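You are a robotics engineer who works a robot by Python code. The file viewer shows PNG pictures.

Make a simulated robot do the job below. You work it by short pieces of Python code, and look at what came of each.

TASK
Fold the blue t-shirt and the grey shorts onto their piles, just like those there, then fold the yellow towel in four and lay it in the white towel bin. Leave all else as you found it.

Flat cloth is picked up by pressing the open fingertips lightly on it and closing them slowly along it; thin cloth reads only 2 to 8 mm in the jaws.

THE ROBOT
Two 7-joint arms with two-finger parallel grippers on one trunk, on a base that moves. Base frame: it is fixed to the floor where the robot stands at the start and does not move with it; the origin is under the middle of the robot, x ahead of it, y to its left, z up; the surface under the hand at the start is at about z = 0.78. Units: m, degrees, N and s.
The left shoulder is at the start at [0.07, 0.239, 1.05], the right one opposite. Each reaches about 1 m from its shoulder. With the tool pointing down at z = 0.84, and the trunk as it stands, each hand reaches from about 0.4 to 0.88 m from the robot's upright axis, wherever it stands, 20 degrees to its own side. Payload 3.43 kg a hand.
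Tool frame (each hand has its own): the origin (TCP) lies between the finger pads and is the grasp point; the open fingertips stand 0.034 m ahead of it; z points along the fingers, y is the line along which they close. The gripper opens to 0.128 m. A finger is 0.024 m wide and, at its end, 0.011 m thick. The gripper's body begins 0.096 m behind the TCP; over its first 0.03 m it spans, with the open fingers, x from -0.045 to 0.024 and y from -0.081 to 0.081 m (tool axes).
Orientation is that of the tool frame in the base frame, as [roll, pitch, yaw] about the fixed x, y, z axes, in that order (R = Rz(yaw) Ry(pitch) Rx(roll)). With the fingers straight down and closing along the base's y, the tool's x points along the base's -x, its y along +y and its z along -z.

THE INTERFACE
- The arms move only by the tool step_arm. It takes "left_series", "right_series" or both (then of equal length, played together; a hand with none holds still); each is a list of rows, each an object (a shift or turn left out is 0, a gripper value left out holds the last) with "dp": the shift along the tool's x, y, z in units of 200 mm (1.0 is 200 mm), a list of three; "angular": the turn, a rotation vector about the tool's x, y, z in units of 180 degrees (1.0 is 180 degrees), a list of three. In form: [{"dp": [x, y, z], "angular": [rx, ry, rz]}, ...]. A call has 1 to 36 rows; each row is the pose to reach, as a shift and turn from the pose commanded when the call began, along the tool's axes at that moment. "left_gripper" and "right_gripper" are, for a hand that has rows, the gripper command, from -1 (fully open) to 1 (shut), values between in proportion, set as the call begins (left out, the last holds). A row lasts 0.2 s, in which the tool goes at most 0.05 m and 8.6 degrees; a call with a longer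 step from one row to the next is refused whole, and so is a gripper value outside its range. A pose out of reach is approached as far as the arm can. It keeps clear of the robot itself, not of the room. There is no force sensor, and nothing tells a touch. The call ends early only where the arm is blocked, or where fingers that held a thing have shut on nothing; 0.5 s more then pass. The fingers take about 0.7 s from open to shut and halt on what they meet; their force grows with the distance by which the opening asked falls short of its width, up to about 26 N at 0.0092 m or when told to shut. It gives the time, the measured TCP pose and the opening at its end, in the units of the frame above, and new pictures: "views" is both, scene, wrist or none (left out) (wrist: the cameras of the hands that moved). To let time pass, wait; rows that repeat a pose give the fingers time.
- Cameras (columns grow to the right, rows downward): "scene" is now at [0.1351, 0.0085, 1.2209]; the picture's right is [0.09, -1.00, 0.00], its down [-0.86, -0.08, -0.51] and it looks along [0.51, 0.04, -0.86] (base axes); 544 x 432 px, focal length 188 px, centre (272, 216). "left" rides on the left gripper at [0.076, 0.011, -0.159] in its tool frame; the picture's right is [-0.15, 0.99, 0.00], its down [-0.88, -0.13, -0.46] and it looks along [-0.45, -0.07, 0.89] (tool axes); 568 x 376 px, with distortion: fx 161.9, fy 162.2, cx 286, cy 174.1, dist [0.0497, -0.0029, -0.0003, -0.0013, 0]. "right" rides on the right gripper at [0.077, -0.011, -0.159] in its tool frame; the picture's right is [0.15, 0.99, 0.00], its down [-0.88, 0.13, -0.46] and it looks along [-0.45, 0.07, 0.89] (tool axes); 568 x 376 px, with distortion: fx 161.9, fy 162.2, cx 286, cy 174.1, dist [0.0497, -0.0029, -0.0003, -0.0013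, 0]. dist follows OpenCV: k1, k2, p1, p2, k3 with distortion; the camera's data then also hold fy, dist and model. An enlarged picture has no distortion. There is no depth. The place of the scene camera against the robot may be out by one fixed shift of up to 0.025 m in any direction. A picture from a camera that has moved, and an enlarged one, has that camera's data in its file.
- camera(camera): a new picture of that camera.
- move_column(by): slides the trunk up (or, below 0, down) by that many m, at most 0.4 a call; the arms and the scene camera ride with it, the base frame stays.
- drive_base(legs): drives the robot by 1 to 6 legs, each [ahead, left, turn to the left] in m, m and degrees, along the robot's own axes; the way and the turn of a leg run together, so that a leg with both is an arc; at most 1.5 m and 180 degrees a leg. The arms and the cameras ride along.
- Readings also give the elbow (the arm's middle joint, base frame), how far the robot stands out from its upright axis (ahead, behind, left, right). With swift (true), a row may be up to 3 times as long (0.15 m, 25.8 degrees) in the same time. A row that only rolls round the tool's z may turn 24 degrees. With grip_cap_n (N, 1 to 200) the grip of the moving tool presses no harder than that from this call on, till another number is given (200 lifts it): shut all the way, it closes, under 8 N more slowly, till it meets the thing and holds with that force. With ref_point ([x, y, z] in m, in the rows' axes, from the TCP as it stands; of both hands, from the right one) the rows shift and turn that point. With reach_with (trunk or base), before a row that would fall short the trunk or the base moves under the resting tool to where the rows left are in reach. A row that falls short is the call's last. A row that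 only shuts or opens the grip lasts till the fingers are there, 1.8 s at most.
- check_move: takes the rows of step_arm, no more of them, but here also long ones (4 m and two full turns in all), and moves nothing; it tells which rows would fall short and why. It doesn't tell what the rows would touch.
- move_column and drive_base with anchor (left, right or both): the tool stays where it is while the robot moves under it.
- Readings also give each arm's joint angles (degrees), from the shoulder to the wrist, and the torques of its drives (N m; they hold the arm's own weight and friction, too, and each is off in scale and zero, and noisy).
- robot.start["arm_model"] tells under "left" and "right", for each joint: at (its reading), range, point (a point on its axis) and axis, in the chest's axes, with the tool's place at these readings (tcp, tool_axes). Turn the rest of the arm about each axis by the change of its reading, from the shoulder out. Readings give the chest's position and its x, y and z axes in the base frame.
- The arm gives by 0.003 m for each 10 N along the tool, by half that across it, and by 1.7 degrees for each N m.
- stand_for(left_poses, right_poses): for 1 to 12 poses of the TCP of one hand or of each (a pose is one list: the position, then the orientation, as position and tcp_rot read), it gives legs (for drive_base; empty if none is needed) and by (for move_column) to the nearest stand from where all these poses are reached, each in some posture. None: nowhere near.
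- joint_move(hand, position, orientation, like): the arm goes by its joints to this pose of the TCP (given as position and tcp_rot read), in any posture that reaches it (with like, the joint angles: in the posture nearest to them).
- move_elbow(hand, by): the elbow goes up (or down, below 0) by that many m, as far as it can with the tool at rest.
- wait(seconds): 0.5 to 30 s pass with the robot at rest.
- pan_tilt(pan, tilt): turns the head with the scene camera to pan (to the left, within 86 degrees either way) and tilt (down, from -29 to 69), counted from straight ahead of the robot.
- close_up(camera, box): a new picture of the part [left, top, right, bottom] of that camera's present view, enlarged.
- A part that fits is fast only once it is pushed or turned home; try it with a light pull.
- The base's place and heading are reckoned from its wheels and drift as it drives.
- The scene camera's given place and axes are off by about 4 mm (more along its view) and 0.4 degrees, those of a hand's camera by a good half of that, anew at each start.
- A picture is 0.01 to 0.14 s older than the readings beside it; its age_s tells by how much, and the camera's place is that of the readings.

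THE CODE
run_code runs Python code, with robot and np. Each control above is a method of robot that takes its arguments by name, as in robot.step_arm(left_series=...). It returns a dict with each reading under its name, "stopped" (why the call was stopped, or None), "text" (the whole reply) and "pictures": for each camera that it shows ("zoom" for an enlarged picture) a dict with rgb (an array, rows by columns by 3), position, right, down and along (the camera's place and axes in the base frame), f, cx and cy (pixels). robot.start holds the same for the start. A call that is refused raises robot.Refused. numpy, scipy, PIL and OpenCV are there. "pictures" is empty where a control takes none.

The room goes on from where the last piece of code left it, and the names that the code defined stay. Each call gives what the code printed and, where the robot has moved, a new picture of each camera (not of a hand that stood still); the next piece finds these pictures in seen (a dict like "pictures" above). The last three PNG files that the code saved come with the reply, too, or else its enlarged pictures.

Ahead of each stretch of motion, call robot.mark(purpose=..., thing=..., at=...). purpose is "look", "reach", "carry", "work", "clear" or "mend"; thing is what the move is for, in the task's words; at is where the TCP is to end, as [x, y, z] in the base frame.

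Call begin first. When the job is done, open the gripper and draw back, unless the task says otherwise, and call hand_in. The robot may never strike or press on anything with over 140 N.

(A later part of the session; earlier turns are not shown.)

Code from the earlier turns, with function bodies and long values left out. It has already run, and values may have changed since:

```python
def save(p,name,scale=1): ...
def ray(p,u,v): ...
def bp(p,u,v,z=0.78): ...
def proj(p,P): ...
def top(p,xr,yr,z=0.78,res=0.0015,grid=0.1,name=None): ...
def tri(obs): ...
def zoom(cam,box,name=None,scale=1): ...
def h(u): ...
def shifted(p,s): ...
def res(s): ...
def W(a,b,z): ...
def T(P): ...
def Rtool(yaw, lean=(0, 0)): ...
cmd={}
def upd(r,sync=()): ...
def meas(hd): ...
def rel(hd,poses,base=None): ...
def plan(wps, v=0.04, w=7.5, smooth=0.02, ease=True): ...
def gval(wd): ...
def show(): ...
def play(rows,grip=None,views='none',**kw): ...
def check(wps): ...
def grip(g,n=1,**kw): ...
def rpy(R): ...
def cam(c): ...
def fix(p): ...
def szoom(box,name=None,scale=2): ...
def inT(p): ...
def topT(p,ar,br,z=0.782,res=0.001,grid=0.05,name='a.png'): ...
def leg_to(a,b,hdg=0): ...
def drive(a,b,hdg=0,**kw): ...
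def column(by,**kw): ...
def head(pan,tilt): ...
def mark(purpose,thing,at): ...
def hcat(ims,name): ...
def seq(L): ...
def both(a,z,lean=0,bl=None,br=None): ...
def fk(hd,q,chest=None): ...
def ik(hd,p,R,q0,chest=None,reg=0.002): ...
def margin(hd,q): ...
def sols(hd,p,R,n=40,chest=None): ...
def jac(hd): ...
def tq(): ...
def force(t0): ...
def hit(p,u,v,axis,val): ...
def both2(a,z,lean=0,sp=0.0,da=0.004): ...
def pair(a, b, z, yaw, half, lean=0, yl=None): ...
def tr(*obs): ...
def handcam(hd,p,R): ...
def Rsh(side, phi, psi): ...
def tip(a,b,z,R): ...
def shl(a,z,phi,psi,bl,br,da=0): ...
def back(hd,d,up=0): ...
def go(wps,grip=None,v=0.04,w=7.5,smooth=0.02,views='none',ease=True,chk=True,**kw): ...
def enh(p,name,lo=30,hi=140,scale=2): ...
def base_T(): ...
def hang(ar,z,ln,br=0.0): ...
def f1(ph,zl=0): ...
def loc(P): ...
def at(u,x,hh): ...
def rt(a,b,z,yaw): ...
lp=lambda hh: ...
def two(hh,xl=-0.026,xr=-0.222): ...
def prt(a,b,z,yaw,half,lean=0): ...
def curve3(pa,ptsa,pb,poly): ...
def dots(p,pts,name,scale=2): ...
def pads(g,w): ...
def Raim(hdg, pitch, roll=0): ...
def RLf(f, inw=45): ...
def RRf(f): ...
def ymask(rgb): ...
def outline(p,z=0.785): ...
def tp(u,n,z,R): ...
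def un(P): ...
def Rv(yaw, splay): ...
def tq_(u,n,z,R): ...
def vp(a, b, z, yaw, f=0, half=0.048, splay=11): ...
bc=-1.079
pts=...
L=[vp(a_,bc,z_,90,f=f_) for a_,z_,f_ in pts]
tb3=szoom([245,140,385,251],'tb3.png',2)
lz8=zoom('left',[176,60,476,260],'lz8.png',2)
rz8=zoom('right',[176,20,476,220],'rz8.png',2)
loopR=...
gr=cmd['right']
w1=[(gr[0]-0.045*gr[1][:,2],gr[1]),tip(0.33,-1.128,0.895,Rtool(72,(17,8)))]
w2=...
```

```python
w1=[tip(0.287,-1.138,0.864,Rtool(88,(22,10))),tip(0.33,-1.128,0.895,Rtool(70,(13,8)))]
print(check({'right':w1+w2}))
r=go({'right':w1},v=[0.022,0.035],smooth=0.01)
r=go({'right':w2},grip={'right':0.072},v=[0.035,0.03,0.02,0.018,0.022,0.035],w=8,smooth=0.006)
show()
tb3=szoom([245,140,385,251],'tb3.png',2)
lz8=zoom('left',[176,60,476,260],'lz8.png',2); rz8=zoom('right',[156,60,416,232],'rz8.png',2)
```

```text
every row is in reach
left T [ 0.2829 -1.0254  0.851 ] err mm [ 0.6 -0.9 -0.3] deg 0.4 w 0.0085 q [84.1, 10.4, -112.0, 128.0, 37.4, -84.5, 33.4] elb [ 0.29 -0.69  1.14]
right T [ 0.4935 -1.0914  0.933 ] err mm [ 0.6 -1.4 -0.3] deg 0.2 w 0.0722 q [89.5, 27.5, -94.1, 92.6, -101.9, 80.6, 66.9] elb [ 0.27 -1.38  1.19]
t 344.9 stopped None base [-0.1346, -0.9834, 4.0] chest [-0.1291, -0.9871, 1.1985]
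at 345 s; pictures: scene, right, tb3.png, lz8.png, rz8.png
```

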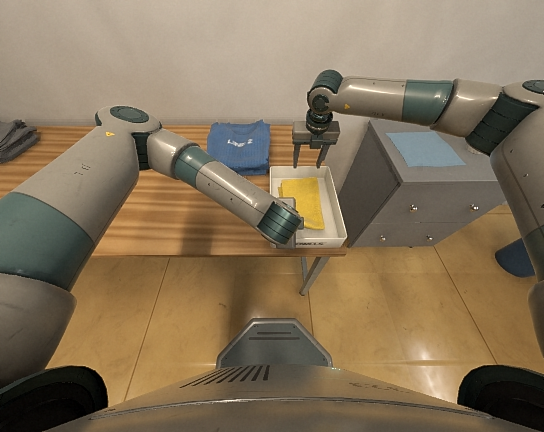

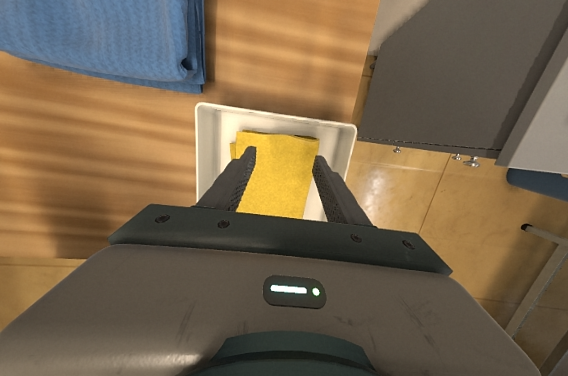

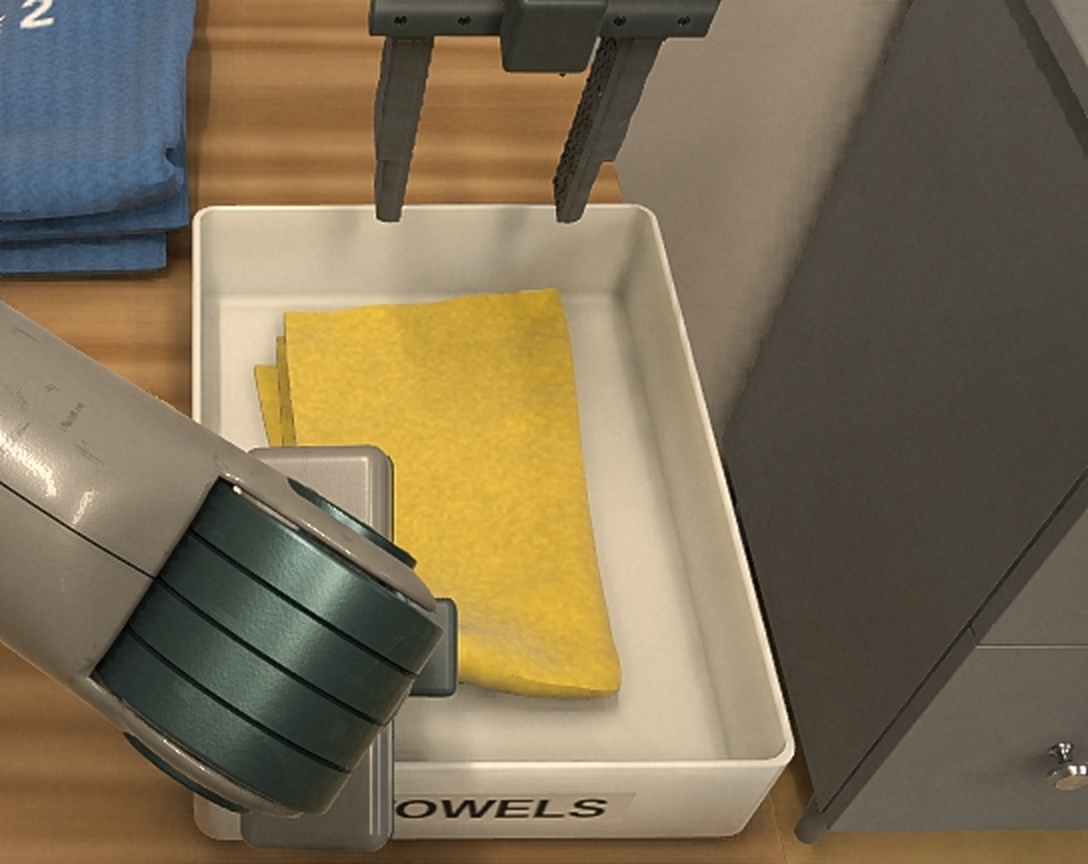

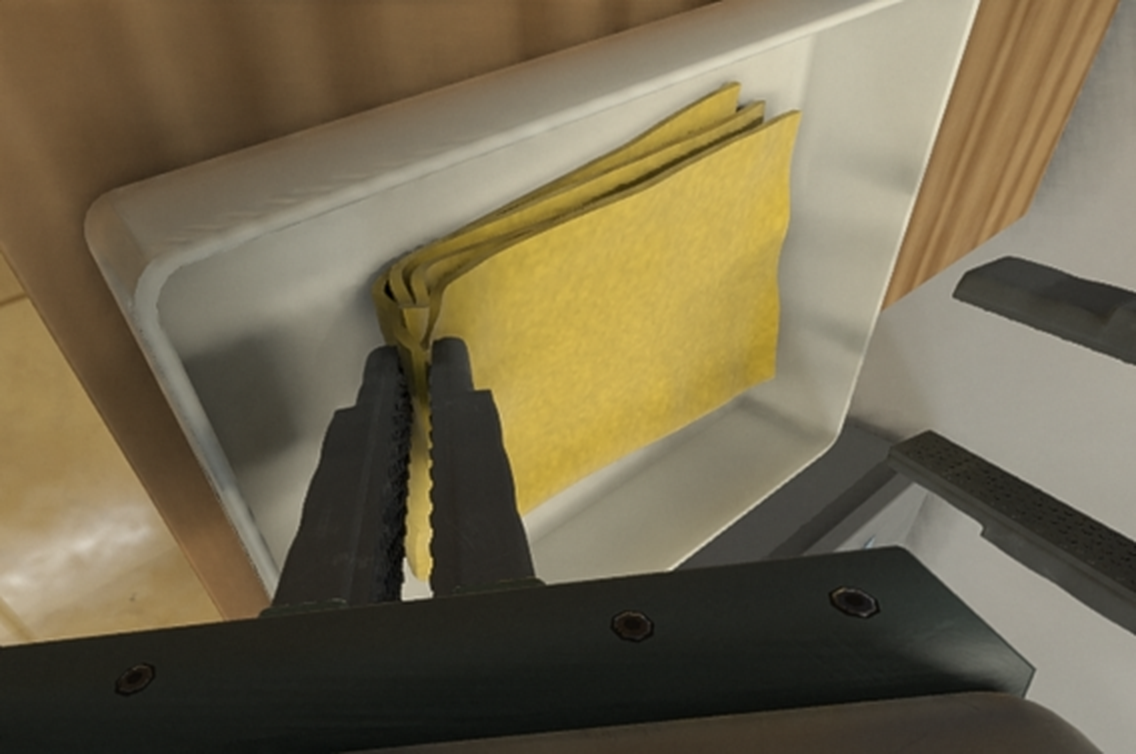

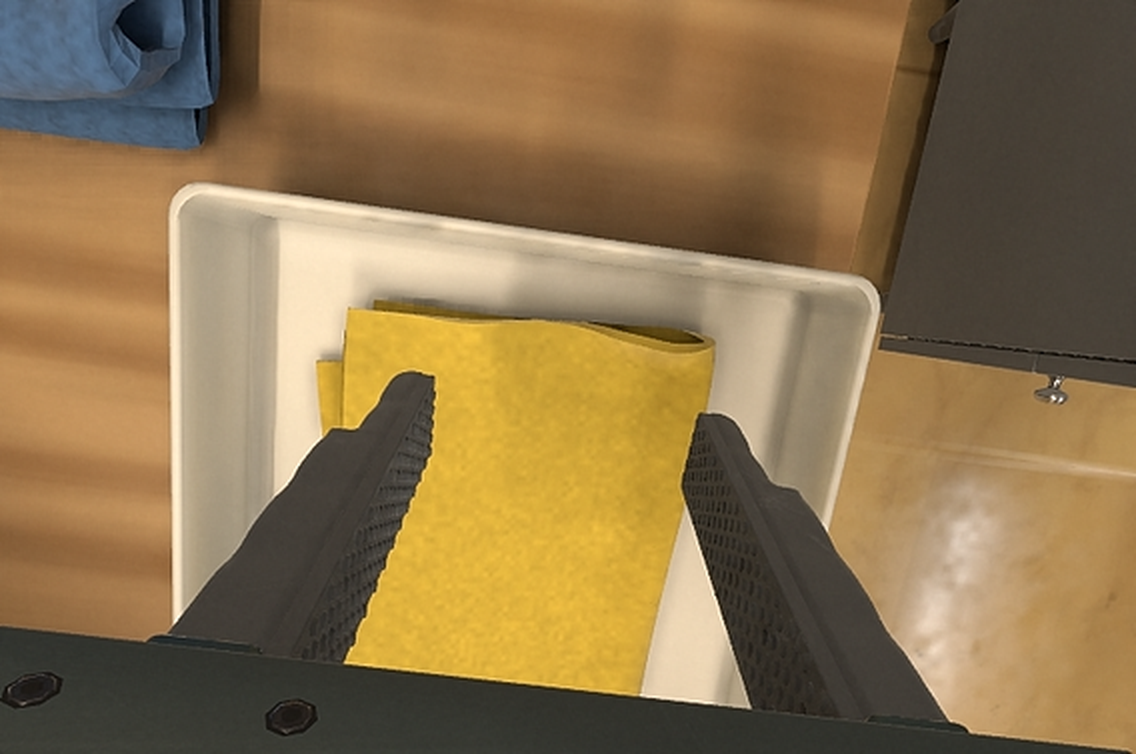

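```python
print('top',tr((lz8,799,111),(rz8,348,308),(tb3,285,312)))
print('3rd (hidden under top)',hit(rz8,h(375),h(301),2,0.797).round(3))
print('2nd',tr((lz8,764,102),(tb3,277,337)))
print('bottom',tr((lz8,739,84),(rz8,317,361),(tb3,254,366)))
print('top right',tr((lz8,776,378),(rz8,714,346),(tb3,556,290)))
print('fold right',hit(tb3,h(618),h(692),2,0.805).round(3))
lz10=zoom('left',[335,65,425,125],'lz10.png',2); rz10=zoom('right',[215,105,335,185],'rz10.png',2)
```

```text
top (array([ 0.521, -1.004,  0.809]), 2.5)
3rd (hidden under top) [ 0.525 -1.012  0.797]
2nd (array([ 0.525, -1.002,  0.788]), 1.6)
bottom (array([ 0.497, -0.989,  0.793]), 2.4)
top right (array([ 0.527, -1.148,  0.821]), 1.0)
fold right [ 0.29  -1.148  0.805]
at 345 s; pictures: lz10.png, rz10.png
```

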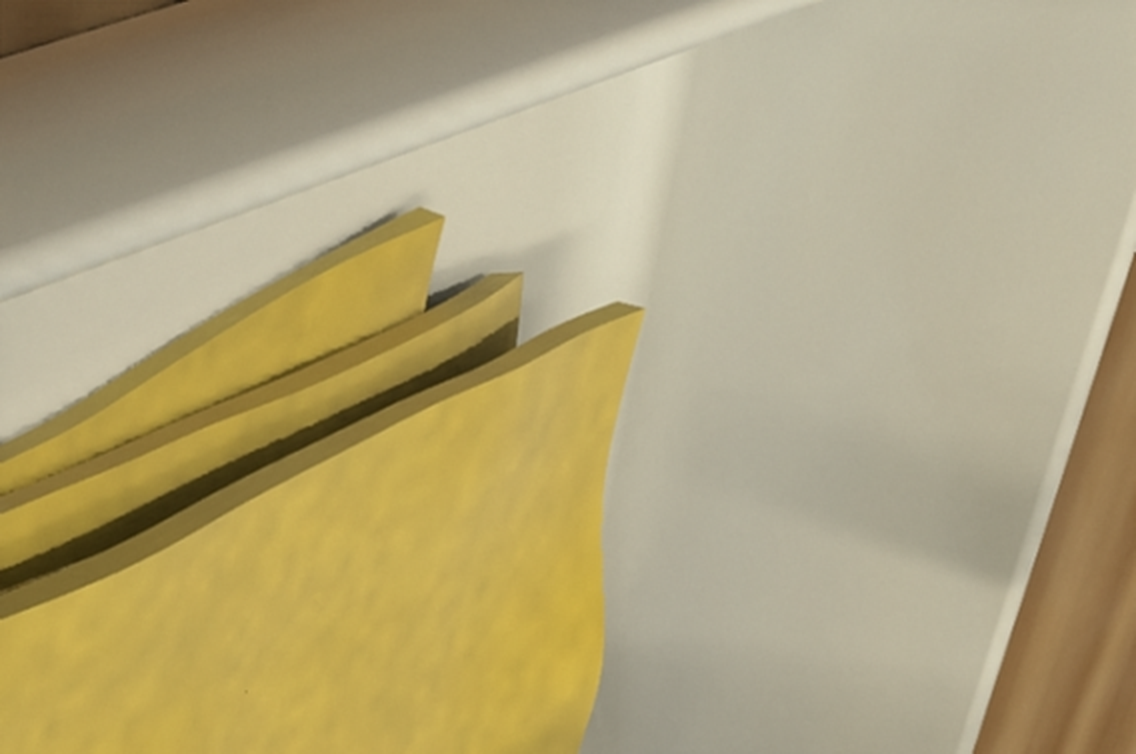

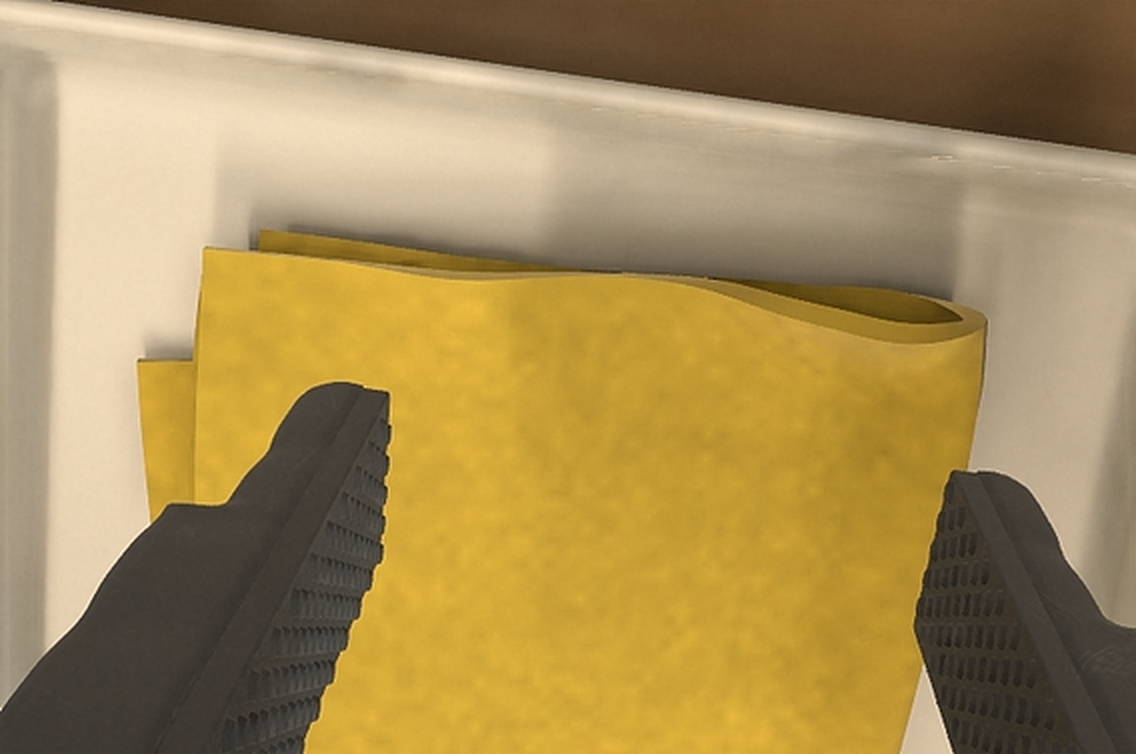

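```python
gl=cmd['left']; gr=cmd['right']
wl=[(gl[0]-0.05*gl[1][:,2],gl[1]),tip(0.28,-0.99,0.92,Rtool(90,(22,-11)))]
wr=[(gr[0]+W(-0.005,-0.01,0.025),gr[1]),(gr[0]+W(-0.015,-0.03,0.055),gr[1])]
wl2=[tip(0.30,-0.80,1.02,Rtool(95,(15,-10)))]; wr2=[tip(0.38,-1.25,1.05,Rtool(10,(12,0)))]
print(check({'left':wl+wl2,'right':wr+wr2}))
mark('clear','yellow towel',wl2[-1][0])
r=grip({'left':0.028})
r=go({'left':wl,'right':wr},v=[0.022,0.035],smooth=0.01)
r=go({'left':wl2,'right':wr2},grip={'left':0.10,'right':0.10})
show()
tb4=szoom([250,150,370,254],'tb4.png',2)
sp=szoom([185,105,295,192],'sp.png',2)
a=topT(tb4,(0.18,0.60),(-1.26,-0.92),z=0.805,res=0.0006,name='a.png')
```

```text
every row is in reach
left T [ 0.291  -0.7962  1.0523] err mm [-0.2 -2.1 -0. ] deg 0.2 w 0.0994 q [106.0, 50.7, -94.2, 135.2, 88.5, -77.2, 0.5] elb [ 0.16 -0.42  1.28]
right T [ 0.3736 -1.2513  1.0827] err mm [ 0.7 -1.3 -0.6] deg 0.2 w 0.1003 q [103.1, 53.5, -87.9, 116.9, -88.2, 92.1, 53.8] elb [ 0.15 -1.54  1.26]
t 350.1 stopped None base [-0.1346, -0.9834, 4.0] chest [-0.1302, -0.9867, 1.1987]
at 350 s; pictures: scene, right, left, tb4.png, sp.png, a.png
```

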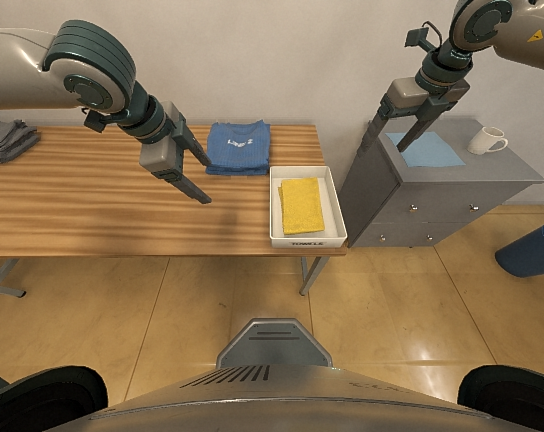

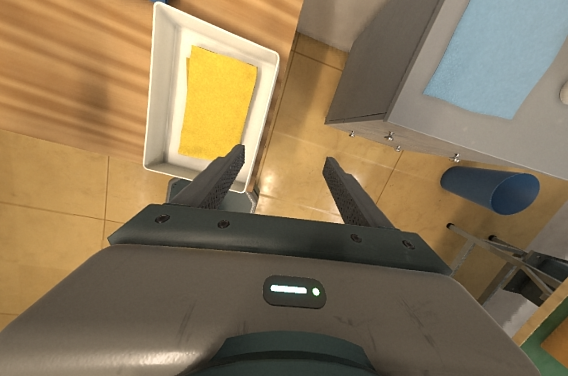

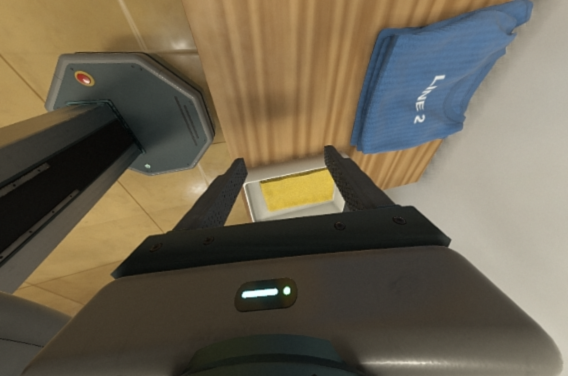

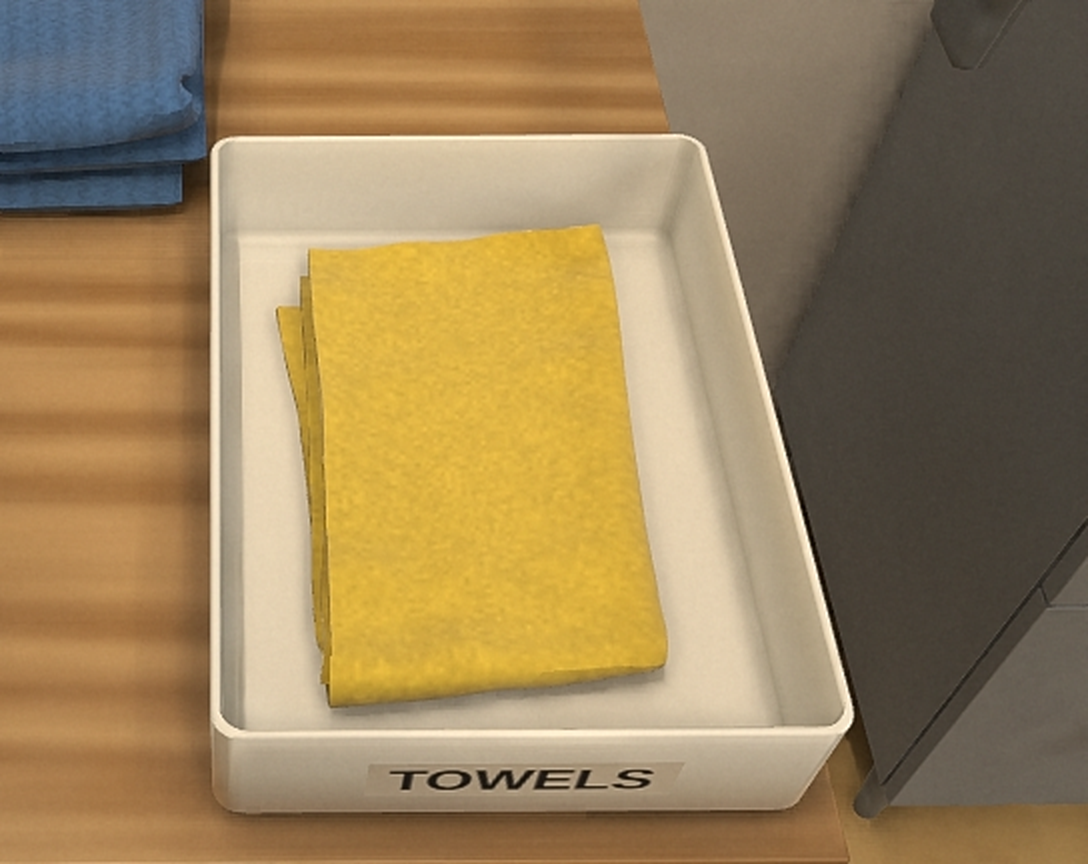

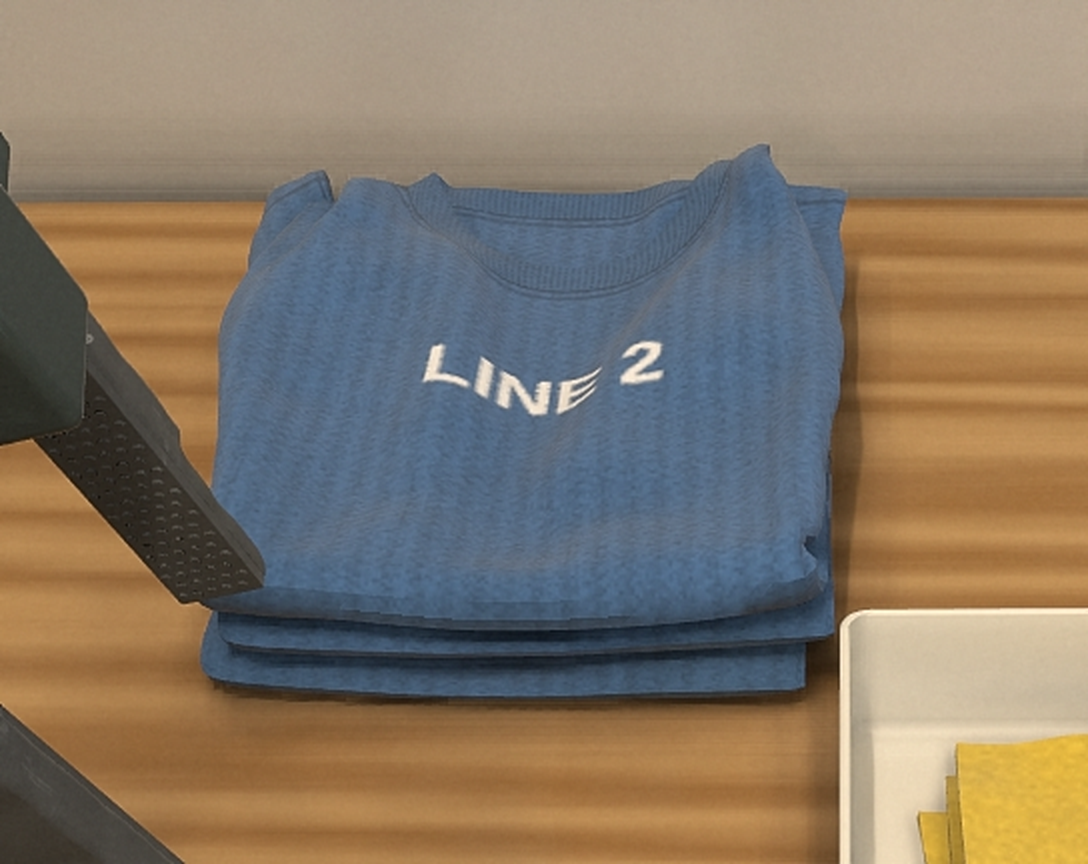

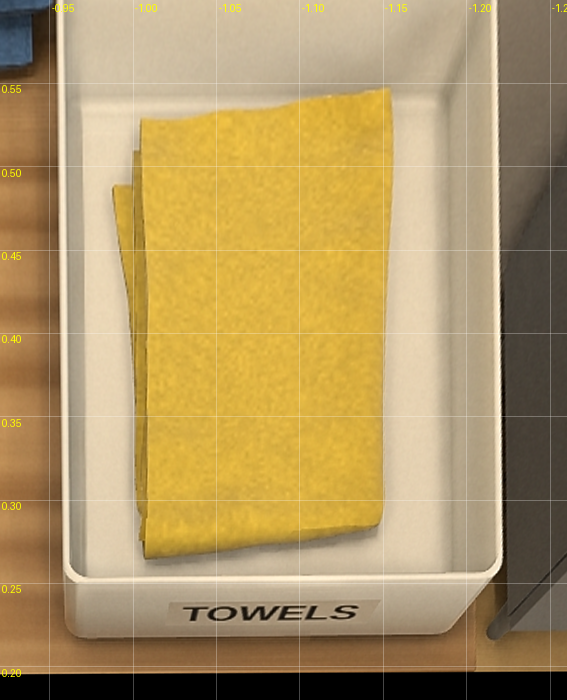

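Request:
hand_in()

```text
Handed in.
```

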